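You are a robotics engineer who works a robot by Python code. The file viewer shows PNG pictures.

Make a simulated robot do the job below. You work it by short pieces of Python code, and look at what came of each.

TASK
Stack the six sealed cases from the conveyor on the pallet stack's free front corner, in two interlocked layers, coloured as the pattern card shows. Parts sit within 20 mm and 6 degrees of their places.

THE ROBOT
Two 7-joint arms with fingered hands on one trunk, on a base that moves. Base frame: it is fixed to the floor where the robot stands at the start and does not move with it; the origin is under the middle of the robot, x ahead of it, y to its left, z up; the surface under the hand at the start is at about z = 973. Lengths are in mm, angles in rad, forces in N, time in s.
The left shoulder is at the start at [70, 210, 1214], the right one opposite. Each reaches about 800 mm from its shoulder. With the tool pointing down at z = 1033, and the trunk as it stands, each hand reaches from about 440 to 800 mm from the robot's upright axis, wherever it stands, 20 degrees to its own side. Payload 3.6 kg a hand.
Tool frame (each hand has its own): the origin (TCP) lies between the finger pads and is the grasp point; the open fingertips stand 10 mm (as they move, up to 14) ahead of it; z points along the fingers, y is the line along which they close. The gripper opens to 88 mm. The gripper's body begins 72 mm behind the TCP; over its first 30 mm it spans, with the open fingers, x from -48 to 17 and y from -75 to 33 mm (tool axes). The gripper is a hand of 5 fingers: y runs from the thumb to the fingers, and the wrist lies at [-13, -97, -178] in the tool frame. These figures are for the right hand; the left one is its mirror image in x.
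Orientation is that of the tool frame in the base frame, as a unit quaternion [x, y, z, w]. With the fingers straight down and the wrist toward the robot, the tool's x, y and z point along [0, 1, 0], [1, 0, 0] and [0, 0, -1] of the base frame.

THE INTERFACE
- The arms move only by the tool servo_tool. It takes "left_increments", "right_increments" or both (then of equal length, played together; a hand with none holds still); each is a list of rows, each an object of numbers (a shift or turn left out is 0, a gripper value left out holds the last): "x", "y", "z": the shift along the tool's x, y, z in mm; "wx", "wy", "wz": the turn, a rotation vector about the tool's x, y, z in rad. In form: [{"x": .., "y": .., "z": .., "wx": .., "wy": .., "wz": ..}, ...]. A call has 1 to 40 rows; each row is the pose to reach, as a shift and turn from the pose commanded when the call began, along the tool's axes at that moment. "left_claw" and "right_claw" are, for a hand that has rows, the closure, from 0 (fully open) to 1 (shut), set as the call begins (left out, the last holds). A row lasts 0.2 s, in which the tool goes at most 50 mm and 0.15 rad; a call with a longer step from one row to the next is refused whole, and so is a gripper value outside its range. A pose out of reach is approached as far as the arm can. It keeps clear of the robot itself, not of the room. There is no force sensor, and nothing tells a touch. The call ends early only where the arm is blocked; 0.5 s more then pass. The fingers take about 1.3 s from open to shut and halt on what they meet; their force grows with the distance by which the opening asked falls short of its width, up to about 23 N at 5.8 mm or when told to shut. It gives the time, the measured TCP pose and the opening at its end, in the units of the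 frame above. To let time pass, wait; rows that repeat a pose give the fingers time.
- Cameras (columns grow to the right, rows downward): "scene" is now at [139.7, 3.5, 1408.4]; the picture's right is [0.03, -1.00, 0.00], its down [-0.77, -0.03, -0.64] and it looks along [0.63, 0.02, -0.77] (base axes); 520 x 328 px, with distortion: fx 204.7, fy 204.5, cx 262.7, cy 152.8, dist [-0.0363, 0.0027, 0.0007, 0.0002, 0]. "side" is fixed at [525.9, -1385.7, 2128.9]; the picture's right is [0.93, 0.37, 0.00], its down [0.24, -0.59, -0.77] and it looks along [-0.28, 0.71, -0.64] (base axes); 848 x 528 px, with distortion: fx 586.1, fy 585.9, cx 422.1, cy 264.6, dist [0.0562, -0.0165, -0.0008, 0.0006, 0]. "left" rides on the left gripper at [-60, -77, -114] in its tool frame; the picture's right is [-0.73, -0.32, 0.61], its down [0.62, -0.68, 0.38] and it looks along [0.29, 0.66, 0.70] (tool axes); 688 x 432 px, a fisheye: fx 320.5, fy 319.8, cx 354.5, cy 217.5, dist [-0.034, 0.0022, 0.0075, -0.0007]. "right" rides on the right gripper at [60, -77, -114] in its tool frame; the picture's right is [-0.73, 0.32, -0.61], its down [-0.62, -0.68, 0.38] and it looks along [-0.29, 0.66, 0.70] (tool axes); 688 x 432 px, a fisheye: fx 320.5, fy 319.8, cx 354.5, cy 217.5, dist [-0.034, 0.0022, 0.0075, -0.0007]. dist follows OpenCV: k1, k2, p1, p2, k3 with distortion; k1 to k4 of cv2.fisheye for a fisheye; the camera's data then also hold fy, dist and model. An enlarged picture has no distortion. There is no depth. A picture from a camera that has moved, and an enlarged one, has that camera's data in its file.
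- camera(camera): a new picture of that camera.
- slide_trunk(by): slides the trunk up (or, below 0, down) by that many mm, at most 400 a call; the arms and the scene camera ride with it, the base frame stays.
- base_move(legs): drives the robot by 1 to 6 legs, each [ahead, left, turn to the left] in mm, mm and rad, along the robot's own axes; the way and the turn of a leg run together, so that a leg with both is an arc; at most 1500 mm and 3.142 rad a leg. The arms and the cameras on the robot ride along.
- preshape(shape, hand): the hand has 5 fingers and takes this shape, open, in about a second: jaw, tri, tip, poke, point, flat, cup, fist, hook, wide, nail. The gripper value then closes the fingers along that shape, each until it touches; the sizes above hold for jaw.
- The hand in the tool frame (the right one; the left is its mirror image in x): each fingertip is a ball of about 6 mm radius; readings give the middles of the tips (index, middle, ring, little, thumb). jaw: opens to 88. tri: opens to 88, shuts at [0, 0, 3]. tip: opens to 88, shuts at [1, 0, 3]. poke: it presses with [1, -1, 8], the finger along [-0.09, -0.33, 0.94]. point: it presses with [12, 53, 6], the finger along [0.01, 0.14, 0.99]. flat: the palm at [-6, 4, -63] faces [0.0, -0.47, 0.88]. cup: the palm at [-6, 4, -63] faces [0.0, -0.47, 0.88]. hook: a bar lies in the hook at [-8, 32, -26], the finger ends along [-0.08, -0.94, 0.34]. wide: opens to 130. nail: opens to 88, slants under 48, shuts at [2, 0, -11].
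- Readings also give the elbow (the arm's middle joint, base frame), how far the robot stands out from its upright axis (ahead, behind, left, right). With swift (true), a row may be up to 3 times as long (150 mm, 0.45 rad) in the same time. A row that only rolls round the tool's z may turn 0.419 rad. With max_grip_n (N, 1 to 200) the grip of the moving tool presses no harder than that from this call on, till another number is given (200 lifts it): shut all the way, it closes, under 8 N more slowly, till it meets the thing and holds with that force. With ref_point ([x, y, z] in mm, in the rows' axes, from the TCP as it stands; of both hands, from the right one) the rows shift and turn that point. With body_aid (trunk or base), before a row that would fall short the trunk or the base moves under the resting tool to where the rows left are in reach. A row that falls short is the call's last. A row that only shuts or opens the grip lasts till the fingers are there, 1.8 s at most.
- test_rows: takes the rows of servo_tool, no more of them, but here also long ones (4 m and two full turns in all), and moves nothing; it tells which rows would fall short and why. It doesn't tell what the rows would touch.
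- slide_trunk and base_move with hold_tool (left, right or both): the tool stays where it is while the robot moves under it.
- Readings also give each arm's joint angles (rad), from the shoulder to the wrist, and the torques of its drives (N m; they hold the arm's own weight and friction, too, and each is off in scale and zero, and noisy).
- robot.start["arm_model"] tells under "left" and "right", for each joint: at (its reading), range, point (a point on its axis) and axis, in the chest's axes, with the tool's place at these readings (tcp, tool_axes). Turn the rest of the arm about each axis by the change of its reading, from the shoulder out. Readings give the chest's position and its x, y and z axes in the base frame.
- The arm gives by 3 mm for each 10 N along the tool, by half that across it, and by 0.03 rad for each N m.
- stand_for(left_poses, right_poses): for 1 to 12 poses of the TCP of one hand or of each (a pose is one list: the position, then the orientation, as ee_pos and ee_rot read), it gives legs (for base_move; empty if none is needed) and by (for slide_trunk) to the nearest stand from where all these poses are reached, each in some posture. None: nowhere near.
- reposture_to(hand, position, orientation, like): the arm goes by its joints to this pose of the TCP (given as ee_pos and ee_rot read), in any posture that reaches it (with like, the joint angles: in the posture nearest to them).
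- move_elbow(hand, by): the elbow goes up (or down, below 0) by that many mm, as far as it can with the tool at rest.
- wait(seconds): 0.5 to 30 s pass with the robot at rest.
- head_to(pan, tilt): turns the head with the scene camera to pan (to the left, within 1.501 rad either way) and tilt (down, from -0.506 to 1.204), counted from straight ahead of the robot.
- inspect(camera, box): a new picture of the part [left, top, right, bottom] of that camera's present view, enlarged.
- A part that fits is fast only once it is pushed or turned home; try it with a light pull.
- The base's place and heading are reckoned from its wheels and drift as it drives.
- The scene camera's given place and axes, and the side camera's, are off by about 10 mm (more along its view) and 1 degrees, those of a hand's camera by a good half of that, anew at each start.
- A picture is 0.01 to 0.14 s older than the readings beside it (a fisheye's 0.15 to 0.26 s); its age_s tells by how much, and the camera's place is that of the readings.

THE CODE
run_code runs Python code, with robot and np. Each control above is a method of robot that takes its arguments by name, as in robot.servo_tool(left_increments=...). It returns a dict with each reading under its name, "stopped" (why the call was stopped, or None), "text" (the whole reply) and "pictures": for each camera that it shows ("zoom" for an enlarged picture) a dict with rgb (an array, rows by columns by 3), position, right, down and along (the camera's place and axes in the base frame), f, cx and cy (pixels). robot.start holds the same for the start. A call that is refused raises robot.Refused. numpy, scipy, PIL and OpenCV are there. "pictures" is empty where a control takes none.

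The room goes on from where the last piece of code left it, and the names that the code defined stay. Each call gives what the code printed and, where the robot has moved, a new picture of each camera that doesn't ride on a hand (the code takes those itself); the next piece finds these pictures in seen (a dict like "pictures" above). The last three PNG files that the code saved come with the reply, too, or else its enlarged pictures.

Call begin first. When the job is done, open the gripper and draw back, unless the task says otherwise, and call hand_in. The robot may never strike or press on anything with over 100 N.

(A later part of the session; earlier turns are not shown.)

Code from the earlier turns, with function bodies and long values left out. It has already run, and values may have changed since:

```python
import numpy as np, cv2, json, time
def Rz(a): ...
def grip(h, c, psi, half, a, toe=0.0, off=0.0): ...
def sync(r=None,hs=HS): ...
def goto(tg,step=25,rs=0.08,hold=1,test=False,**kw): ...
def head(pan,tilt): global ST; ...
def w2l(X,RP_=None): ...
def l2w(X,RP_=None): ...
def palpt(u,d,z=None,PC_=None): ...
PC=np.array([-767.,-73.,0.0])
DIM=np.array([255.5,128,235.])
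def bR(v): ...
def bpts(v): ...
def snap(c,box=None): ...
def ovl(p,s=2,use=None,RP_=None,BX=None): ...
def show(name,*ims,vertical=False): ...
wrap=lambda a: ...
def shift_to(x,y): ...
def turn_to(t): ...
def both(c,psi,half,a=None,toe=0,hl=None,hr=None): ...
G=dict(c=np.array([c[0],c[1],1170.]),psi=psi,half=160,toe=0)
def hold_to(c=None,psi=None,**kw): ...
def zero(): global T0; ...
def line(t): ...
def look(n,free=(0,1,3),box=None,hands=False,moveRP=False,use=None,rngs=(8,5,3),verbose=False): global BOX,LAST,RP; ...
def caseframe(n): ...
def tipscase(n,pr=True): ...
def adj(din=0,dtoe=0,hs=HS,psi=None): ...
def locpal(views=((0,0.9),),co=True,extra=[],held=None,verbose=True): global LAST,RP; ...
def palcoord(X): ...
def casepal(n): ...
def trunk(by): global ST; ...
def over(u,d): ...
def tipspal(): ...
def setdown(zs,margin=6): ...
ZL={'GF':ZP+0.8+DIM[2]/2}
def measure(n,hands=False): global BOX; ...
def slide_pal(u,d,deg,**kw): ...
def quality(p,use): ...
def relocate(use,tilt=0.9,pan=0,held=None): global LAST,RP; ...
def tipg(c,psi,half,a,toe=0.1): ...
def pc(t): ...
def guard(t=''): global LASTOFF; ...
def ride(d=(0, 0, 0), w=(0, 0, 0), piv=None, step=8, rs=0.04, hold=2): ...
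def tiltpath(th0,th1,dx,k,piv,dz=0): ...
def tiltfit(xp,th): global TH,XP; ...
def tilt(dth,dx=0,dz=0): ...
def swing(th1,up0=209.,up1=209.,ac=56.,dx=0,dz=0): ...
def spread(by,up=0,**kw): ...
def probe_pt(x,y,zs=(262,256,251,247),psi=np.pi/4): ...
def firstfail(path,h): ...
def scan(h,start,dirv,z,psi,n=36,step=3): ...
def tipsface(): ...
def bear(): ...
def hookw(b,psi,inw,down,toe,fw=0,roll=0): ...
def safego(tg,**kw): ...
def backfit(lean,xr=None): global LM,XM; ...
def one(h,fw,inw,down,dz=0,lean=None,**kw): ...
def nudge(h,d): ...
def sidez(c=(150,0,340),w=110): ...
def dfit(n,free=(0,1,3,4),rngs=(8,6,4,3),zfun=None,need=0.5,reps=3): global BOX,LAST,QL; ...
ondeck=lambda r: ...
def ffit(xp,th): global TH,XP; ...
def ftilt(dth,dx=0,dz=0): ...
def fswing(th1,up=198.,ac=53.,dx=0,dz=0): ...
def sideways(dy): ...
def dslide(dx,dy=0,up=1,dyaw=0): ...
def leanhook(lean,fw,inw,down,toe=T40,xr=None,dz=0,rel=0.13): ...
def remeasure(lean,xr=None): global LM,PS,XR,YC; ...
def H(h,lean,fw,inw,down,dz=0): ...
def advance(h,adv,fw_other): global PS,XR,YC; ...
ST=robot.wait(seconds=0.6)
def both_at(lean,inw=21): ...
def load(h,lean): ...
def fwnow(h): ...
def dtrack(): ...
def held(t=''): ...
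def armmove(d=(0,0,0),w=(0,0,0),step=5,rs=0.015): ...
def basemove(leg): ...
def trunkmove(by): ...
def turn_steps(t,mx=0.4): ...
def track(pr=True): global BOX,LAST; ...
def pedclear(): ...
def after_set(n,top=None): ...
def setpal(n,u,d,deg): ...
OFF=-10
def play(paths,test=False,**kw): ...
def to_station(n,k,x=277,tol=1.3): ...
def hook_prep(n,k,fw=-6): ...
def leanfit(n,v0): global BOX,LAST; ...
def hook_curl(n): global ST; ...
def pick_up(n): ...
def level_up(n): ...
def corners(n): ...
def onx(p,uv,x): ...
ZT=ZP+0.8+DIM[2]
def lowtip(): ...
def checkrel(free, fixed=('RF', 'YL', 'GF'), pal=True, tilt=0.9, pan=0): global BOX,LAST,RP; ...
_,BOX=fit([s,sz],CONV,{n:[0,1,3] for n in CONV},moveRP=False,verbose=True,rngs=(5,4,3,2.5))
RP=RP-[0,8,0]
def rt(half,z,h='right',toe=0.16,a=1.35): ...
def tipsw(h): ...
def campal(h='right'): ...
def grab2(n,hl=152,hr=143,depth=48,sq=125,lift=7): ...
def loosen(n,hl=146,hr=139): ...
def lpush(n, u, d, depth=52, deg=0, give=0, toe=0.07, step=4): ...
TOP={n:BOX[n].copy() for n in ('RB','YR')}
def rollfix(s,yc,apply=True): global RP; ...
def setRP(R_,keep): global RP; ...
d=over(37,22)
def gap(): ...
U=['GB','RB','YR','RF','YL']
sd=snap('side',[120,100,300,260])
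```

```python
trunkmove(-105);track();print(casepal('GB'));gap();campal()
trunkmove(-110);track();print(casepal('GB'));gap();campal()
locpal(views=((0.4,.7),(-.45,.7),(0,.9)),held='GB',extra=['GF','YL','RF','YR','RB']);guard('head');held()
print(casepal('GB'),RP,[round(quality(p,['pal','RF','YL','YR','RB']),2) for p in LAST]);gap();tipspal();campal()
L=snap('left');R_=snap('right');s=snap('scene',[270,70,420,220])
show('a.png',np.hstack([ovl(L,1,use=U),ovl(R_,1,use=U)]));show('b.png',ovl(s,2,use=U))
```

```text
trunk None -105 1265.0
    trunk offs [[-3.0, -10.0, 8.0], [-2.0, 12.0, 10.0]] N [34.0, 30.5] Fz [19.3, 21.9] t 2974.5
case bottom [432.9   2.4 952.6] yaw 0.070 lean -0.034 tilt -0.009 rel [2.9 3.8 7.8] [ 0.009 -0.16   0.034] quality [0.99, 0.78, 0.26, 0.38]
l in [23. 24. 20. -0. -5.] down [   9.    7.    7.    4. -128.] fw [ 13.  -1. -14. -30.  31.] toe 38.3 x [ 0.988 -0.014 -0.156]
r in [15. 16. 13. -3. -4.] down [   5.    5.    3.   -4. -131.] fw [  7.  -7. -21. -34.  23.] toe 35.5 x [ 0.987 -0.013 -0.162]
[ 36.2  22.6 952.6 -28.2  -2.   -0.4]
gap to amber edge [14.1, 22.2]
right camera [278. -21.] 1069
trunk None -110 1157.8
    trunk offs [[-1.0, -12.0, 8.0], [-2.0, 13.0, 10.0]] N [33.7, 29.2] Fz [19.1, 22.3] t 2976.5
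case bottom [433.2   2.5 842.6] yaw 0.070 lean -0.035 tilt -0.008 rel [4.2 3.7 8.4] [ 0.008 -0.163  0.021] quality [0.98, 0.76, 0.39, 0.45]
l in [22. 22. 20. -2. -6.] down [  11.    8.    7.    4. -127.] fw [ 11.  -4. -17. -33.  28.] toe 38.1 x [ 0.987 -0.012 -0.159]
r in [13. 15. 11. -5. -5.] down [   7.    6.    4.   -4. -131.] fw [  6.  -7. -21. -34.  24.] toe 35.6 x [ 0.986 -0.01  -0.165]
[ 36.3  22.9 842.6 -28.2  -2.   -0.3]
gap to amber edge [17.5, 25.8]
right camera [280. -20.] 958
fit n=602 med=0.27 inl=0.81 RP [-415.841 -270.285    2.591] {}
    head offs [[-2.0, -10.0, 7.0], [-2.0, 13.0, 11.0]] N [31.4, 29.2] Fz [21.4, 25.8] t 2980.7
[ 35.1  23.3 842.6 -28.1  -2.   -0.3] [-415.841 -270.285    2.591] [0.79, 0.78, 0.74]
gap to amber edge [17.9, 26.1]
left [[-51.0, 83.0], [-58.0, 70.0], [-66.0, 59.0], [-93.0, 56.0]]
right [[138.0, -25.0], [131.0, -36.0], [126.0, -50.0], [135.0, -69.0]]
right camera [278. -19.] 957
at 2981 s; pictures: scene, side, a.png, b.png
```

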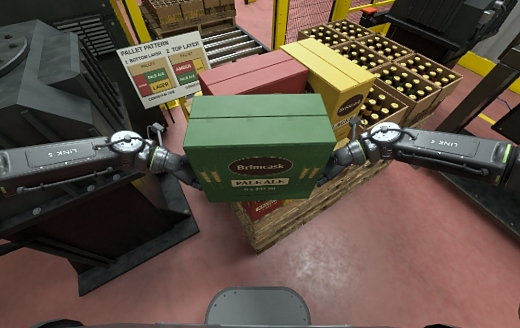

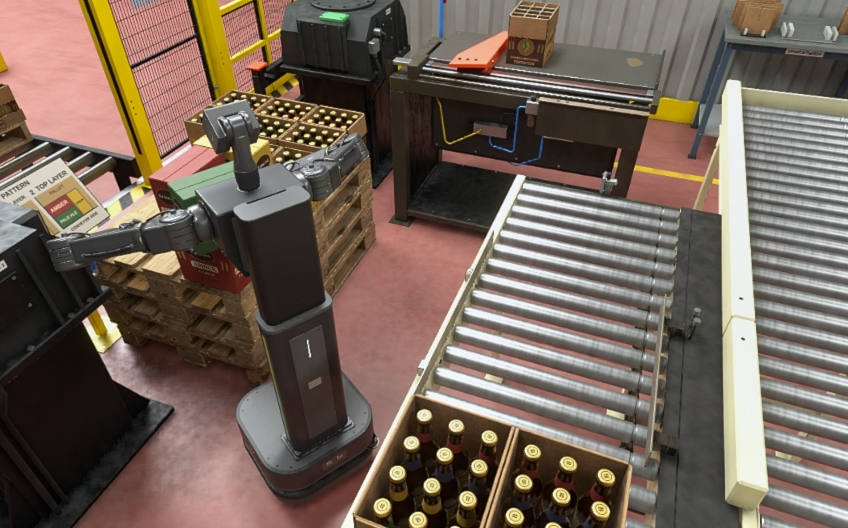

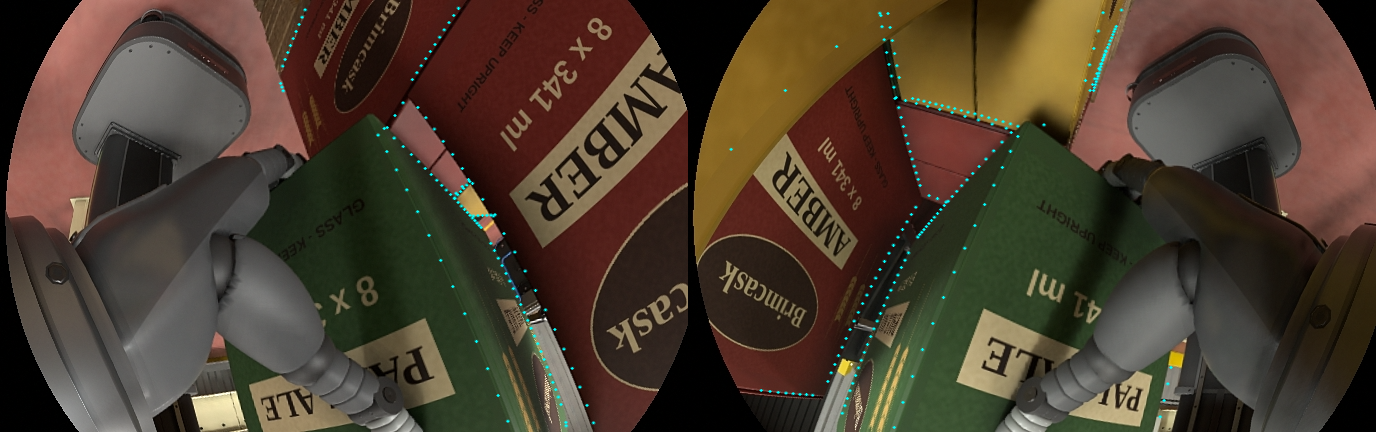

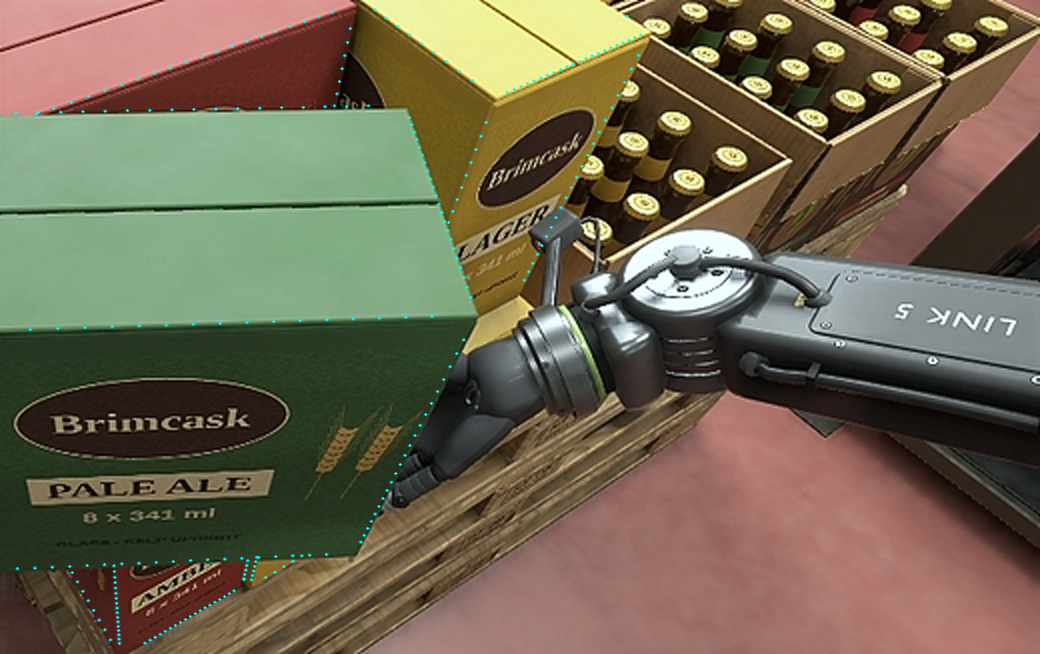

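```python
b,Rg=caseframe('GB')
armmove(over(38,34.5),w=Rz(G['psi'])@[Rg[1,2]*0.7,-Rg[0,2]*0.85,0],step=4);track();print(casepal('GB'));gap();tipspal();campal()
cp=casepal('GB');assert abs(cp[1]-34.5)<3.5 and abs(cp[0]-38)<4
setdown(ZT)
print(casepal('GB'));pc('down')
look('GB',free=range(6),rngs=(8,6,4,3),hands=True);print(casepal('GB'));tipscase('GB');gap();tipspal()
show('a.png',ovl(LAST[1],2,use=U));show('b.png',np.hstack([ovl(LAST[2],1,use=U),ovl(LAST[3],1,use=U)]))
```

```text
arms [[-3.0, -10.0, 9.0], [-1.0, 13.0, 11.0]]
case bottom [443.6   5.1 841.7] yaw 0.067 lean 0.005 tilt 0.003 rel [3.2 3.7 8. ] [ 0.004 -0.152  0.034] quality [0.98, 0.92, 0.35, 0.6]
l in [23. 23. 21. -2. -5.] down [   9.    7.    5.    4. -128.] fw [ 13.  -1. -14. -31.  30.] toe 38.1 x [ 0.989 -0.011 -0.147]
r in [15. 16. 13. -4. -4.] down [   7.    6.    4.   -3. -132.] fw [  6.  -8. -22. -34.  23.] toe 35.9 x [ 0.988 -0.004 -0.156]
[ 38.4  33.6 841.7 -28.3   0.3   0.2]
gap to amber edge [8.4, 7.1]
left [[-47.0, 94.0], [-54.0, 82.0], [-62.0, 71.0], [-90.0, 68.0]]
right [[140.0, -14.0], [133.0, -26.0], [129.0, -41.0], [137.0, -59.0]]
right camera [282.  -6.] 956
   near N [30.3, 27.7] Fz [21.9, 24.3] give [  1.1  11.6 -10.6] t 2984.5
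   lower N [28.8, 25.6] Fz [20.9, 24.7] give [ 1.6 11.8 -9.4] t 2985.5
   lower N [30.0, 26.2] Fz [18.9, 23.0] give [ 1.4 11.4 -8.3] t 2986.5
   lower N [31.2, 27.3] Fz [9.6, 13.0] give [ 1.6 11.8 -6. ] t 2987.5
   lower N [32.0, 29.6] Fz [2.8, 6.4] give [ 1.1 11.9 -3.4] t 2988.5
   lower N [32.3, 30.0] Fz [-6.1, 0.1] give [ 1.3 11.8 -0.9] t 2989.5
[ 38.4  33.2 809.7 -27.3   0.4   0.3]
    down l real [-0.2 -9.7  0.2] mine [-0.8 -9.7  0.2] | r real [-1.8 12.9  1.5] mine [-2.2 12.9  1.9] N [32.3, 30.0] t 2989.5
[ 37.4  33.2 811.2 -28.2  -0.1  -0.1]
l in [23. 24. 21. -0. -5.] down [  10.    9.    7.    5. -127.] fw [ 12.  -2. -15. -32.  28.] toe 38.5 x [ 0.988 -0.01  -0.156]
r in [14. 15. 14. -3. -4.] down [   6.    7.    4.   -3. -130.] fw [  8.  -6. -20. -33.  26.] toe 35.1 x [ 0.986 -0.01  -0.164]
gap to amber edge [9.2, 9.7]
left [[-49.0, 93.0], [-55.0, 80.0], [-64.0, 70.0], [-90.0, 65.0]]
right [[141.0, -13.0], [134.0, -25.0], [128.0, -39.0], [137.0, -58.0]]
at 2989 s; pictures: scene, side, a.png, b.png
```

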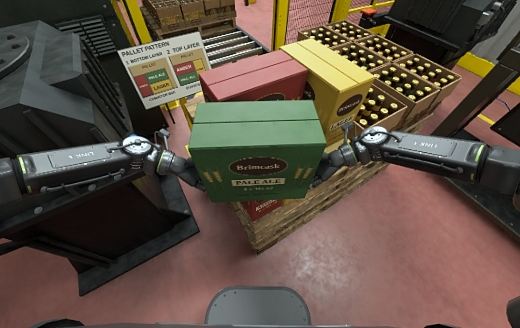

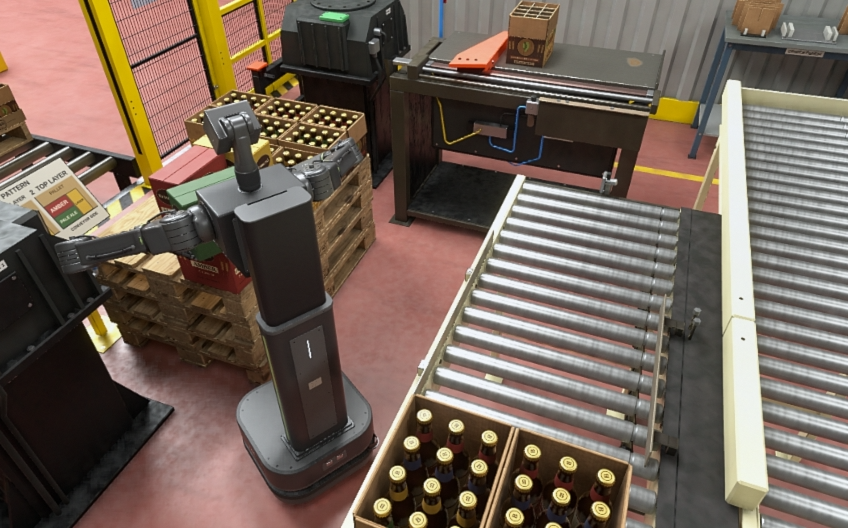

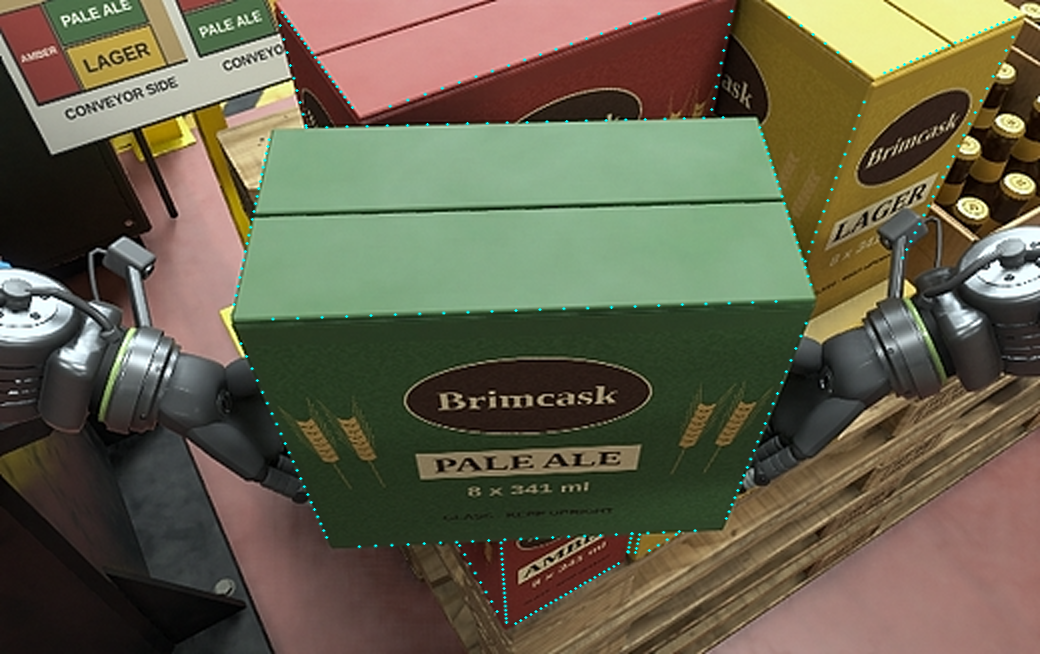

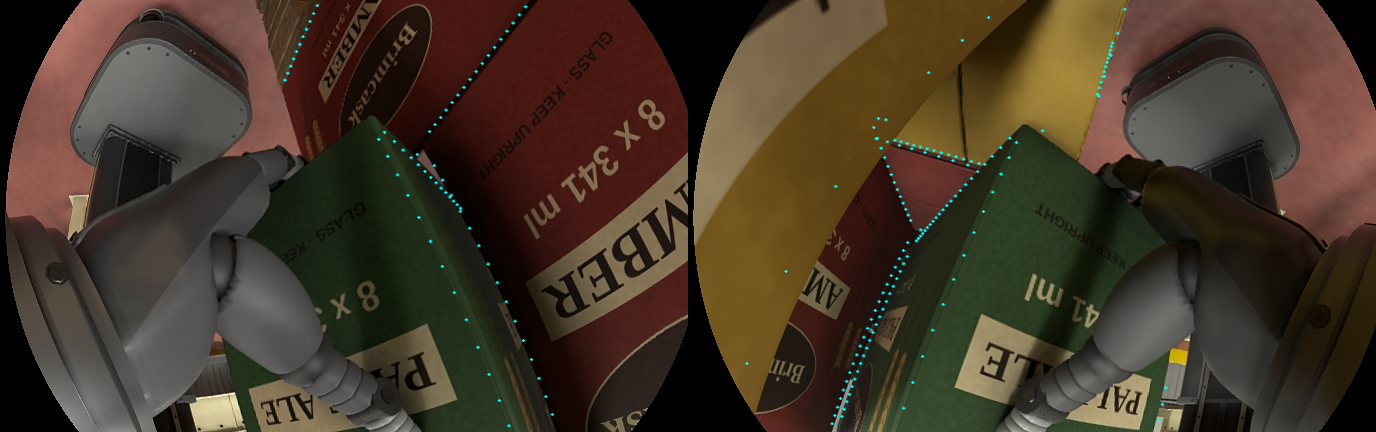

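```python
a=adj(-13,1.5);goto({h:(p-[0,0,2],R) for h,(p,R) in a.items()},step=2.5,hold=2);line('loose')
goto(adj(-5,0),step=3,hold=3);line('loose2')
look('GB',free=range(6),rngs=(8,6,4,3),hands=True);cp=casepal('GB');print(cp);assert max(abs(cp[4:]))<1
a=adj(-29,0);a['right']=adj(-22,0)['right'];goto(a,step=5,hold=2);sync();line('out');tipscase('GB');pedclear();campal()
ZL['GB']=ZT+DIM[2]/2
after_set('GB');print(lowtip())
checkrel(['GB'],fixed=('RF','YL','GF','YR','RB'))
```

```text
loose N [5.8, 5.8] Fz [-0.4, 0.7] give [ 0.9  2.2 -1.4] t 2991.7
   loose2 N [1.3, 0.3] Fz [-0.1, -0.6] give [-1.1 -0.3 -0.6] t 2993.3
[ 37.1  32.8 811.3 -28.1  -0.   -0.1]
   out N [0.3, 0.1] Fz [-0.4, -0.6] give [0. 0. 0.] t 2995.6
l in [-15. -13. -16. -36. -40.] down [  16.   13.   13.    8. -121.] fw [ 13.  -1. -15. -30.  30.] toe 38.4 x [ 0.987 -0.022 -0.158]
r in [-13. -12. -14. -33. -36.] down [   9.    7.    6.    0. -129.] fw [  6.  -7. -21. -37.  23.] toe 37.0 x [ 0.987 -0.009 -0.161]
left arm axis to pedestal (plan) 100 mm
right camera [308. -21.] 921
trunk None 200 1357.5
[np.float64(1085.0), np.float64(1086.0)]
GB [ 38.4  34.2 -28.2]
RP [-416.642 -269.646    2.591] quality 0.91
at 3006 s; pictures: scene, side, a.png
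```

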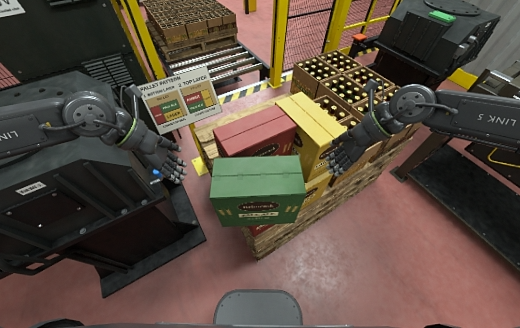

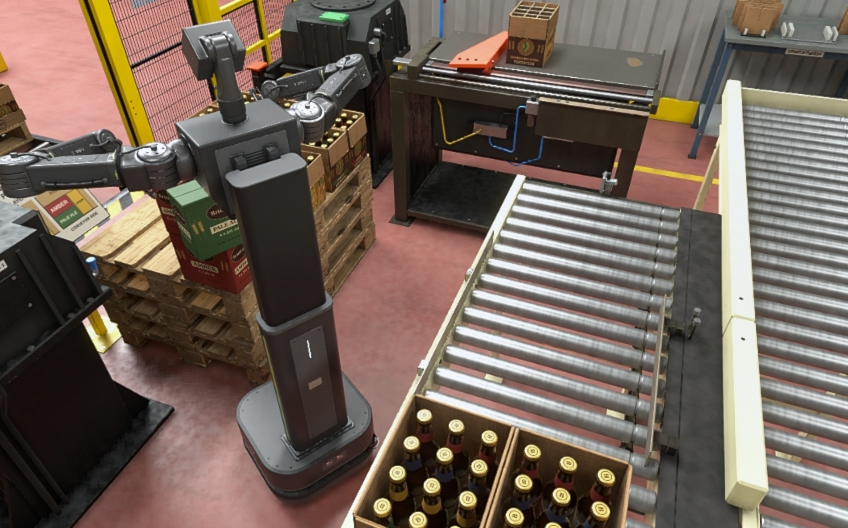

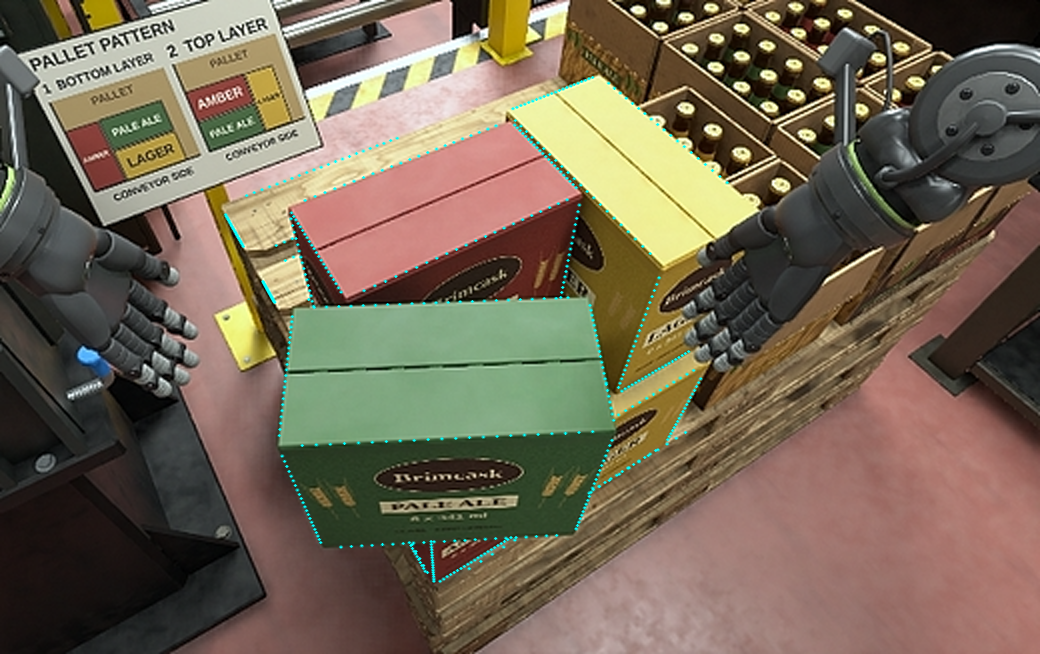

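```python
trunk(-40);sync();A_=1.4
ok=grab2('GB',hl=152,hr=152,depth=52);measure('GB');gap()
for u,d,dg in ((44,44,-20),(50,56,-10),(54,65,0)):
    if ok: ok=slide_pal(u,d,dg,step=4,rs=0.03);gap();pc('s')
checkrel(['GB'],fixed=('RF','YL','GF','YR','RB'))
```

```text
trunk None -40 1321.1
    in l real [-0.3  0.  -0.5] mine [-0.5 -0.4  0.2] | r real [ 0.2 -1.1  2. ] mine [ 1.4 -0.7  1.9] N [14.6, 9.6] t 3010.5
    down l real [-0.3 -0.6  2.5] mine [-0.5 -1.8  3.2] | r real [0.4 0.6 0.4] mine [1.8 1.  0.3] N [8.9, 6.7] t 3013.1
   grab N [27.7, 26.5] Fz [13.8, 9.9] give [ 1.5 10.4 -5.1] t 3017.8
   -> GB [ 38.2  33.9 -28.3] lean if free 0.2 deg
gap to amber edge [8.2, 8.2]
   moved N [25.7, 24.7] Fz [12.3, 5.9] give [-0.4 11.5 -4.8] t 3019.8
   -> GB [ 43.2  41.2 -21.2] lean if free 0.3 deg
gap to amber edge [9.2, 9.2]
    s l real [  2.3 -12.6   2.2] mine [  2.2 -13.4   3. ] | r real [ 0.3 13.7  3. ] mine [ 1.3 14.1  2.7] N [25.7, 24.7] t 3019.8
   moved N [22.9, 22.6] Fz [9.2, 5.7] give [-1.4 11.6 -4.1] t 3022.2
   -> GB [ 50.1  55.1 -10.3] lean if free 0.2 deg
gap to amber edge [7.3, 7.3]
    s l real [  5.9 -10.7   2.6] mine [  6.  -11.8   3.2] | r real [-1.8 15.   0.8] mine [-0.8 15.8  0.4] N [22.9, 22.6] t 3022.2
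   moved N [22.3, 22.3] Fz [9.4, 10.2] give [-1.2 11.4 -3.5] t 3024.4
   -> GB [53.1 65.1 -0.6] lean if free 0.2 deg
gap to amber edge [7.2, 7.2]
    s l real [ 6.6 -9.4  1.1] mine [  6.7 -10.7   1.6] | r real [-4.7 15.1  0.9] mine [-3.5 15.5  0.9] N [22.3, 22.3] t 3024.4
GB [53.7 65.  -0.5]
RP [-415.786 -268.423    2.592] quality 0.91
at 3025 s; pictures: scene, side, a.png
```

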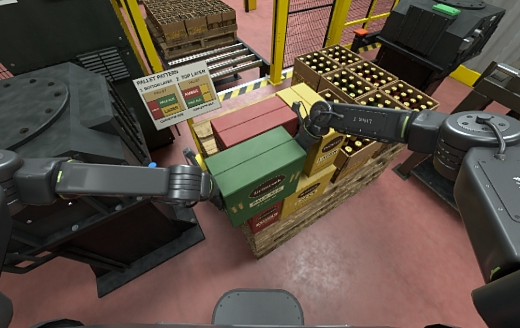

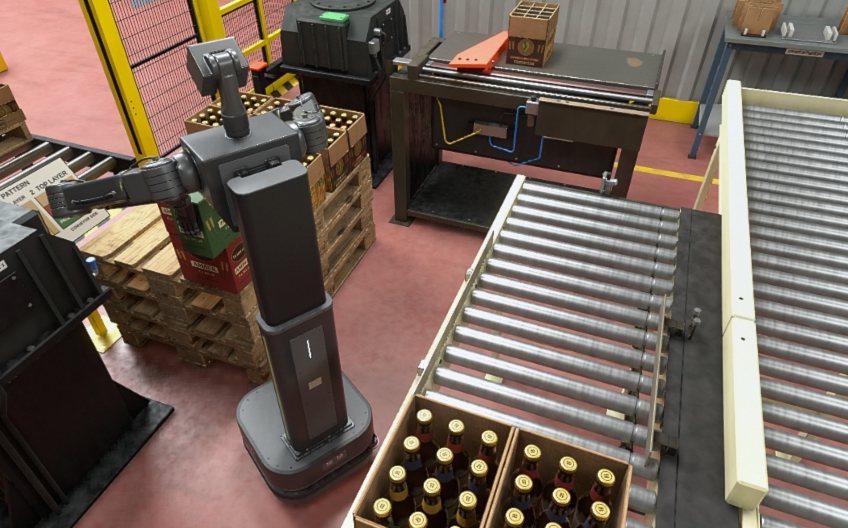

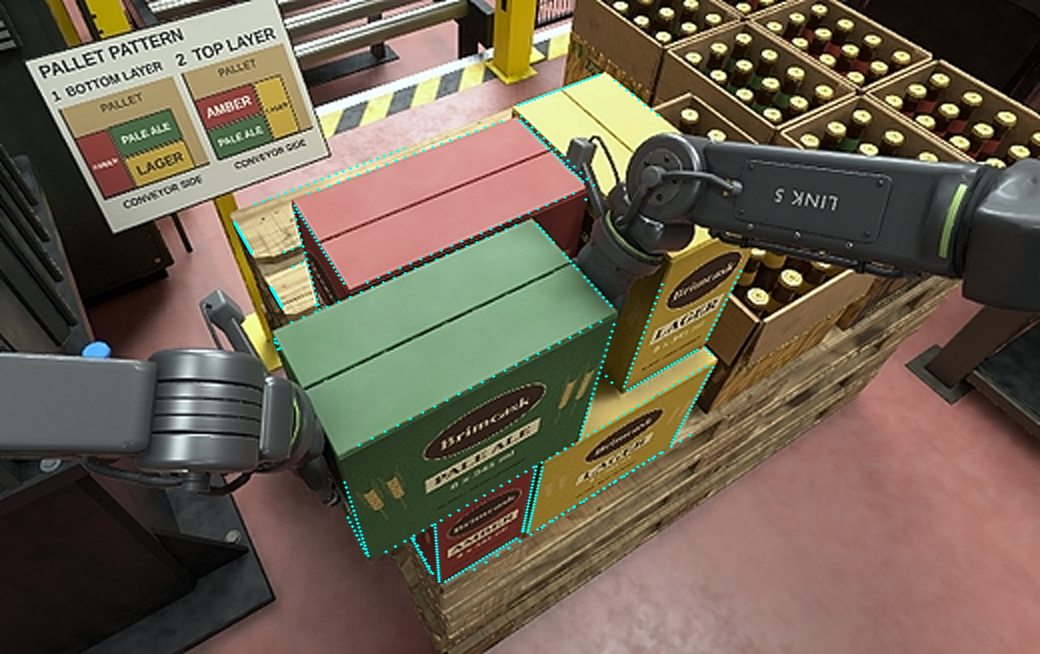

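```python
ok=slide_pal(54.5,66.5,0.2,step=4)
hold_to(G['c']-[0,0,G['lift']],hold=1);G['lift']=0
loosen('GB');measure('GB');u0=casepal('GB')[0]
D=66.5
lpush('GB',u0,D,give=22,toe=0.07,step=5)
lpush('GB',u0,D,give=26,toe=0.14,depth=100,step=10);zero();campal('left')
lpush('GB',u0,D,give=4,toe=0.14,depth=100,step=4);measure('GB')
for uc in (70,90,108):
    u0=casepal('GB')
    lpush('GB',uc,D,give=4,toe=0.14,depth=100,step=3,deg=0.4);setpal('GB',uc,u0[1],u0[3]);measure('GB')
    cp=casepal('GB');assert abs(cp[3])<2.2 and abs(cp[1]-66)<4
checkrel(['GB'],fixed=('RF','YL','GF','YR','RB'))
```

```text
moved N [23.2, 20.6] Fz [7.7, 9.9] give [-1.5 11.4 -3.9] t 3026.6
   -> GB [54.7 65.3  0.5] lean if free 0.1 deg
    loose l real [ 0.9 -0.3 -1. ] mine [ 1. -1. -0.] | r real [-1.8  1.  -1.4] mine [-0.5  1.7 -1.1] N [-6.6, -0.4] t 3029.6
   -> GB [55.1 65.2  0.9] lean if free 0.1 deg
    push l real [ 0.7  0.1 -2.2] mine [-0.6 -0.6 -1.6] | r real [-1.6 -0.   0.9] mine [-0.2  0.  -0. ] N [-6.8, -2.8] t 3036.5
    push l real [ 0.  -0.9  0.8] mine [-1.2 -1.5  1.7] | r real [-1.3 -0.2  0.9] mine [ 0.1 -0.2  0. ] N [-6.8, -3.5] t 3038.0
left camera [-119.  107.] 1046
    push l real [ 6.1 -7.3 -1.1] mine [ 5.4 -8.  -0.2] | r real [ 0.6 -2.1 -0.2] mine [ 2.1 -2.  -1.2] N [15.0, 0.5] t 3041.7
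   -> GB [55.1 65.2  0.8] lean if free 0.1 deg
    push l real [  7.  -12.8   1.5] mine [  6.4 -13.2   1.7] | r real [ 1.2 -2.6 -0.5] mine [ 2.6 -2.7 -1.5] N [25.4, -0.3] t 3043.7
   -> GB [68.5 64.5  0.2] lean if free -0.1 deg
    push l real [ 3.5 -9.6  0.4] mine [  2.7 -10.    1.3] | r real [ 0.8 -2.2 -0.3] mine [ 2.2 -2.1 -1.3] N [21.4, 0.6] t 3046.1
   -> GB [95.2 63.6 -0.3] lean if free -0.2 deg
    push l real [  7.6 -13.2  -0.4] mine [  6.8 -13.7   0.5] | r real [ 1.8 -2.8 -0.3] mine [ 3.2 -2.7 -1.2] N [28.7, 0.5] t 3048.5
   -> GB [106.2  63.2  -0.2] lean if free -0.1 deg
GB [105.7  63.8  -0.4]
RP [-416.132 -269.315    2.592] quality 0.89
at 3049 s; pictures: scene, side, a.png
```

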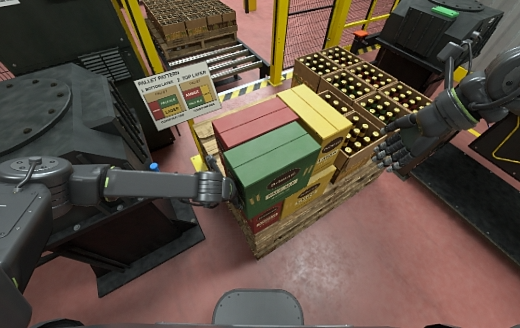

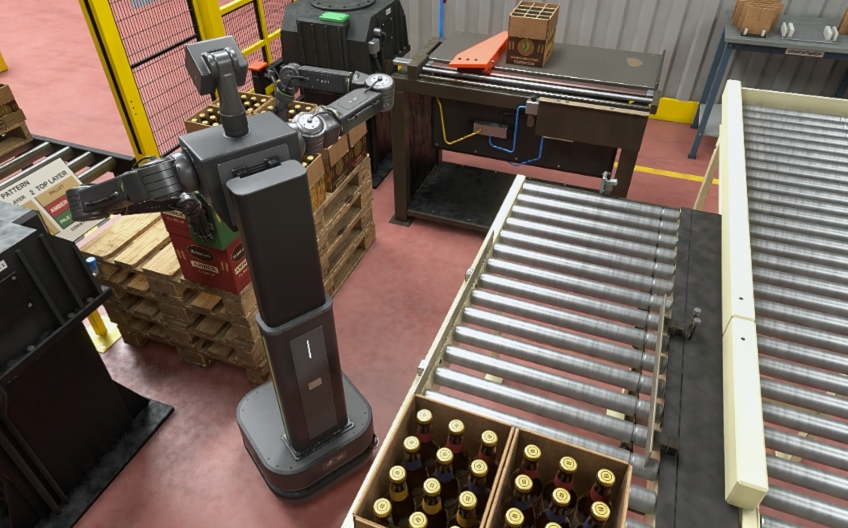

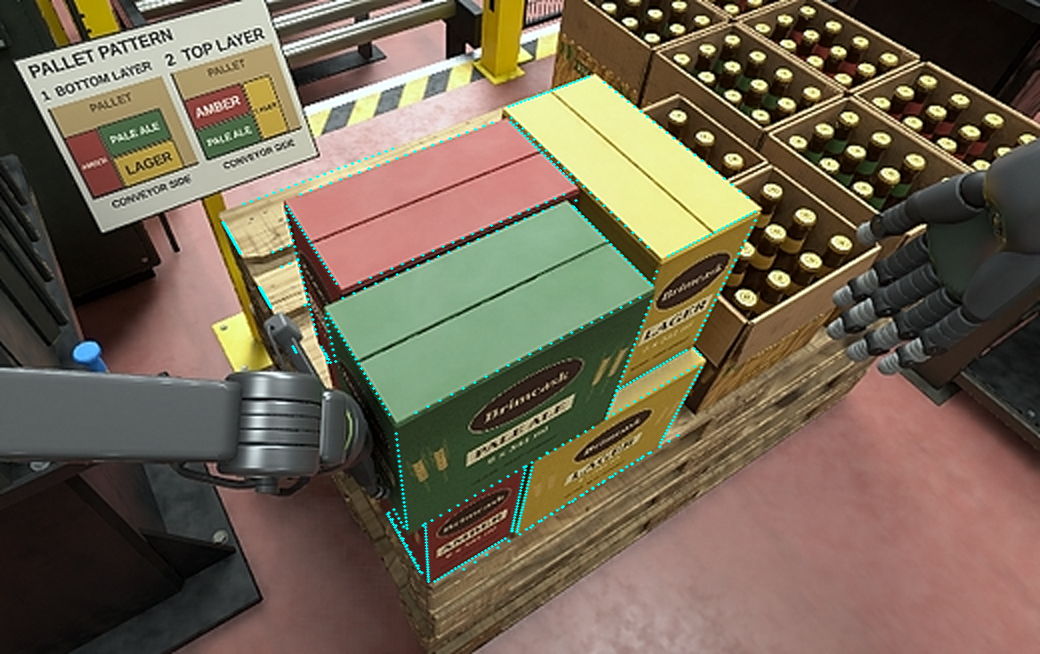

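```python
for i in range(5):
    u0=casepal('GB')
    if u0[0]>125.5: break
    uc+=min(9,max(3,127.5-u0[0]-2));lpush('GB',uc,69,give=4,toe=0.14,depth=100,step=2.5,deg=0.6);setpal('GB',u0[0]+min(7,128-u0[0]),u0[1],u0[3]);measure('GB')
lpush('GB',uc,69,give=35,toe=0.14,depth=100,step=6);lpush('GB',uc,69,give=40,toe=0.1,depth=-150,step=22);sync()
checkrel(['GB'],fixed=('RF','YL','GF','YR','RB'))
```

```text
push l real [ 6.4 -9.5  0.2] mine [  5.8 -10.1   0.9] | r real [ 1.8 -1.7  0.1] mine [ 3.2 -1.7 -0.8] N [23.6, -0.1] t 3051.3
   -> GB [120.8  63.4  -0.8] lean if free -0.1 deg
    push l real [  7.7 -10.1  -1.8] mine [  6.9 -10.7  -0.8] | r real [ 0.3 -3.2 -0. ] mine [ 1.7 -3.1 -1. ] N [26.3, -0.5] t 3052.7
   -> GB [120.7  63.4  -0.9] lean if free -0.1 deg
    push l real [  7.9 -12.   -0.2] mine [  6.9 -12.7   0.6] | r real [ 0.6 -3.3 -0.4] mine [ 2.  -3.2 -1.4] N [26.6, -0.4] t 3054.1
   -> GB [126.2  63.2  -1. ] lean if free -0.1 deg
    push l real [ 0.9  0.9 -0.9] mine [0.1 0.2 0.1] | r real [-0.9  0.8  0.5] mine [ 0.5  0.8 -0.5] N [3.2, -0.3] t 3056.9
    push l real [ 1.  -1.5 -0.4] mine [ 0.4 -1.8  0.8] | r real [-0.9  0.7  0.4] mine [ 0.6  0.7 -0.6] N [15.3, 0.4] t 3059.7
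GB [126.6  63.5  -0.7]
RP [-415.918 -268.831    2.592] quality 0.82
at 3061 s; pictures: scene, side, a.png
```

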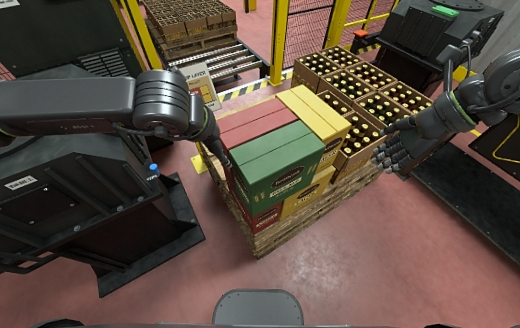

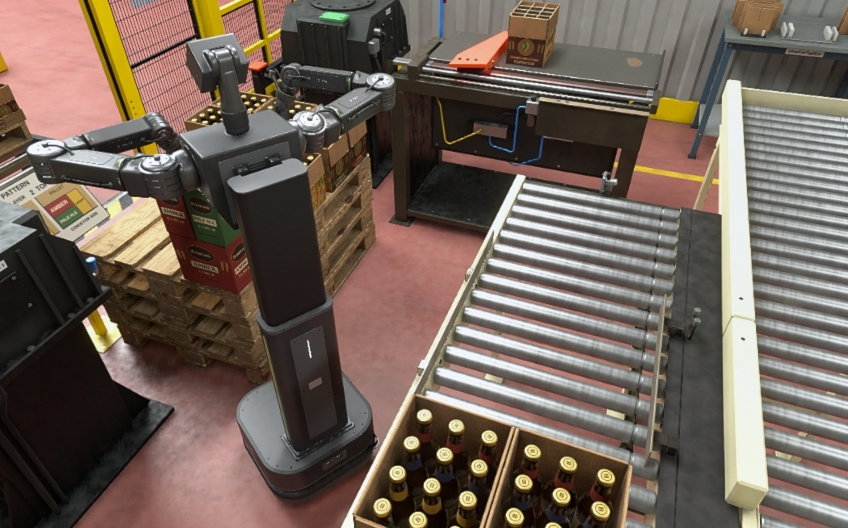

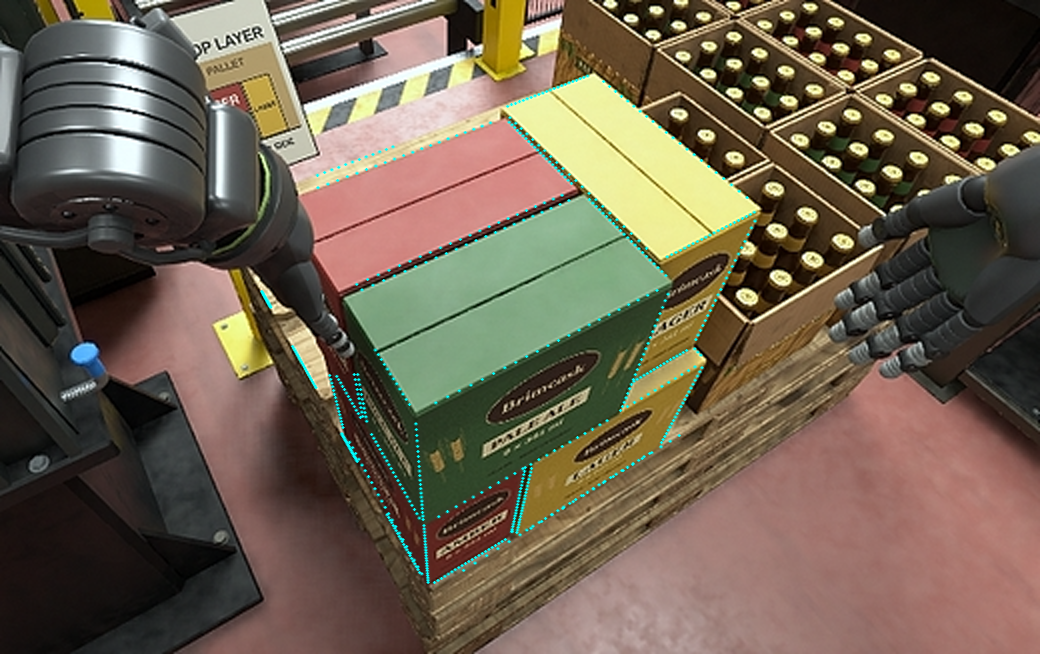

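```python
TOP['GB']=BOX['GB'].copy();A_=1.5
trunk(min(75,ST['trunk travel left (down, up)'][1]-4));sync()
safego(both([430,0,1250],0,190,a=1.4,toe=.05),step=25,rs=0.08);sync();print(lowtip());assert min(lowtip())>1120
shift_to(-385,-250);shift_to(-400,230);turn_to(np.pi+0.011+0.3);sync()
ALL=['RF','YL','GF','YR','RB','GB']
relocate(['pal']+ALL,pan=-0.3);shift_to(-450,250);sync();relocate(['pal']+ALL,pan=-0.3)
checkrel(['YR','RB','GB'],pan=-0.3)
def behind(h,dface,depth,toe=0.14,a=1.5,u=324):
    # flat hand behind the top lager, palm toward the conveyor side; dface: where the palm is
    hd=PC[2]+np.pi+(np.pi/2 if h=='right' else -np.pi/2);ps=wrap(hd-RP[2]);c=w2l(palpt(u,dface));c[2]=ZT+DIM[2]-depth
    return {h:grip(h,c,ps,0,a,toe,OFF)}
for a in (1.5,1.3):
  for toe in (0.14,0.05):
    for dp in (-125,20,70): print(a,toe,dp,goto(behind('right',305,dp,toe,a),test=True,step=30)['text'][:110].split('\n')[0])
```

```text
trunk None 73.0 1397.7
[np.float64(1156.0), np.float64(1155.0)]
drive None odo step [-19.2 -34.4] 0.003 RP [-381.572 -249.526    2.595]
drive None odo step [ 265.4 -398.2] 0.007 RP [-401.537  228.616    2.602]
drive None odo step [-0.9 -1.4] 0.866 RP [-400.091  229.33    -2.815]
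located [-403.16   230.085   -2.837] was [-400.091  229.33    -2.815] quality 0.86
drive None odo step [ 38.9 -33.3] 0.004 RP [-450.293  250.158   -2.833]
located [-450.562  250.677   -2.833] was [-450.293  250.158   -2.833] quality 0.88
YR [322.  149.2 -89.8]
RB [130.4 191.3  -0.9]
GB [124.3  63.5  -1. ]
RP [-449.94   247.594   -2.836] quality 0.85
1.5 0.14 -125 right hand would fall short: row 14, 15, 16, 17, 18 (row 14: joint 3, 6 at its end (1 is at the shoulder); sho
1.5 0.14 20 right hand would fall short: row 14, 15, 16, 17, 18 (row 14: joint 3, 6 at its end (1 is at the shoulder); sho
1.5 0.14 70 right hand would fall short: row 14, 15, 16, 17, 18 (row 14: joint 3, 6 at its end (1 is at the shoulder); sho
1.5 0.05 -125 right hand would fall short: row 15, 16, 17 (row 15: joint 3, 6 at its end (1 is at the shoulder); short by 7.
1.5 0.05 20 right hand would fall short: row 15, 16, 17 (row 15: joint 3, 6 at its end (1 is at the shoulder); short by 13
1.5 0.05 70 right hand would fall short: row 14, 15, 16, 17 (row 14: joint 6 at its end (1 is at the shoulder); short by 1
1.3 0.14 -125 right hand would fall short: row 15, 16, 17, 18 (row 15: joint 3, 6 at its end (1 is at the shoulder); short b
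1.3 0.14 20 right hand would fall short: row 15, 16, 17, 18 (row 15: joint 3, 6 at its end (1 is at the shoulder); short b
1.3 0.14 70 right hand would fall short: row 14, 15, 16, 17, 18 (row 14: joint 6 at its end (1 is at the shoulder); short 
1.3 0.05 -125 every row is in reach
1.3 0.05 20 right hand would fall short: row 15, 16, 17 (row 15: joint 6 at its end (1 is at the shoulder); short by 9.0 m
1.3 0.05 70 right hand would fall short: row 14, 15, 16, 17 (row 14: joint 6 at its end (1 is at the shoulder); short by 1
at 3080 s; pictures: scene, side, a.png
```

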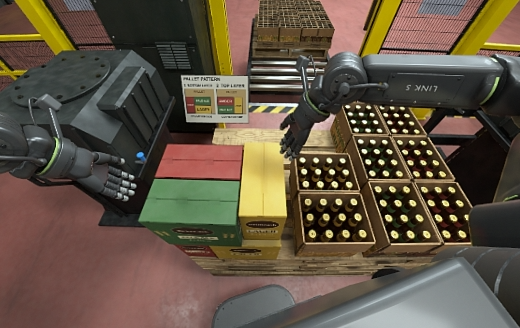

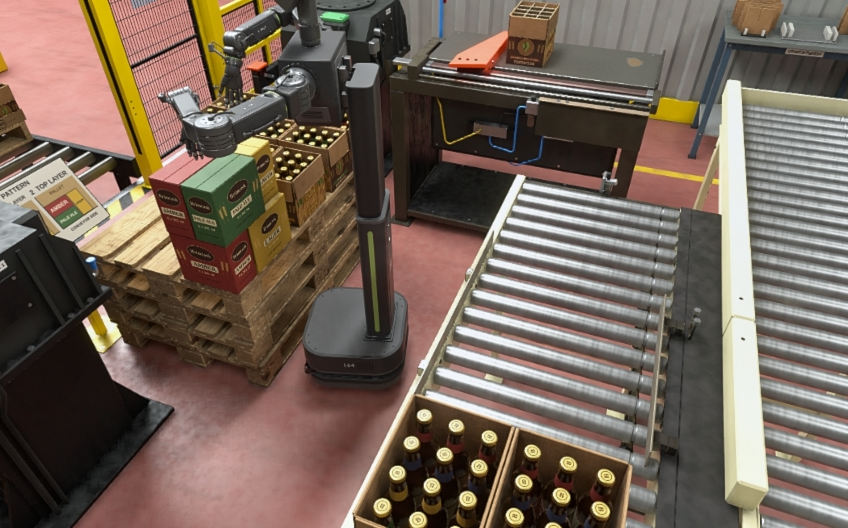

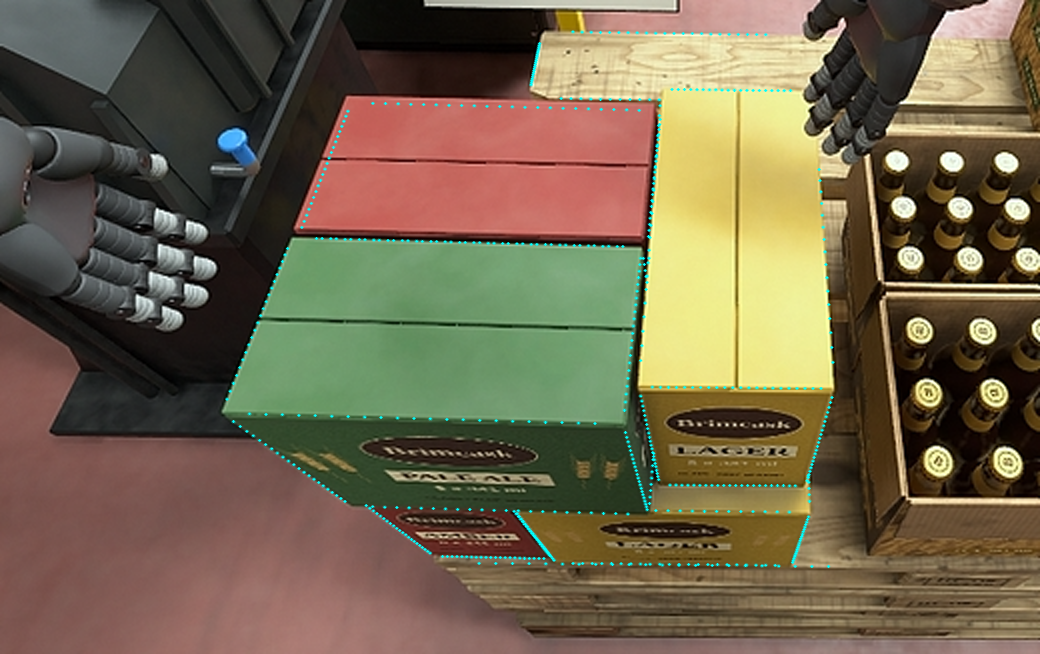

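```python
for n in ('RB','GB'): BOX[n]=TOP[n].copy()
checkrel(['YR'],fixed=('RF','YL','RB','GB'),pan=-0.3)
def behind(dtip,depth,toe=0.14,a=1.0,u=320,h='right'):
    # flat hand behind the top lager, palm toward the conveyor side; the middle fingertip's centre at (u,dtip)
    ps=wrap(PC[2]+np.pi+np.pi/2-RP[2]);c=w2l(palpt(u,dtip));c[2]=ZT+DIM[2]-depth
    return {h:tipg(c,ps,0,a,toe)[h]}
for a in (1.1,0.9,0.7):
  for toe in (0.2,0.12):
    print(a,toe,[goto(behind(dt,dp,toe,a),test=True,step=30)['text'][:70].split('\n')[0] for dt,dp in ((305,-60),(305,110),(245,110))])
```

```text
YR [322.8 149.  -89.7]
RP [-449.938  248.601   -2.836] quality 0.85
1.1 0.2 ['right hand would fall short: row 14, 15, 16, 17, 18 (row 14: joint 3, ', 'right hand would fall short: row 13, 14, 15, 16, 17, 18 (row 13: joint', 'right hand would fall short: row 16, 17, 18 (row 16: joint 6, 7 at its']
1.1 0.12 ['right hand would fall short: row 15, 16, 17, 18 (row 15: joint 3, 6 at', 'right hand would fall short: row 15, 16, 17, 18 (row 15: joint 6, 7 at', 'every row is in reach']
0.9 0.2 ['right hand would fall short: row 15, 16, 17, 18, 19 (row 15: joint 3, ', 'right hand would fall short: row 14, 15, 16, 17, 18, 19 (row 14: joint', 'right hand would fall short: row 16, 17, 18, 19 (row 16: joint 6, 7 at']
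0.9 0.12 ['right hand would fall short: row 16, 17, 18, 19 (row 16: joint 6, 7 at', 'right hand would fall short: row 15, 16, 17, 18, 19 (row 15: joint 6, ', 'right hand would fall short: row 17, 18, 19 (row 17: joint 6, 7 at its']
0.7 0.2 ['right hand would fall short: row 15, 16, 17, 18, 19, 20 (row 15: joint', 'right hand would fall short: row 14, 15, 16, 17, 18, 19, 20 (row 14: j', 'right hand would fall short: row 16, 17, 18, 19, 20 (row 16: joint 6, ']
0.7 0.12 ['right hand would fall short: row 17, 18, 19, 20 (row 17: joint 6, 7 at', 'right hand would fall short: row 15, 16, 17, 18, 19, 20 (row 15: joint', 'right hand would fall short: row 16, 17, 18, 19, 20 (row 16: joint 6, ']
at 3081 s; pictures: scene, side, a.png
```

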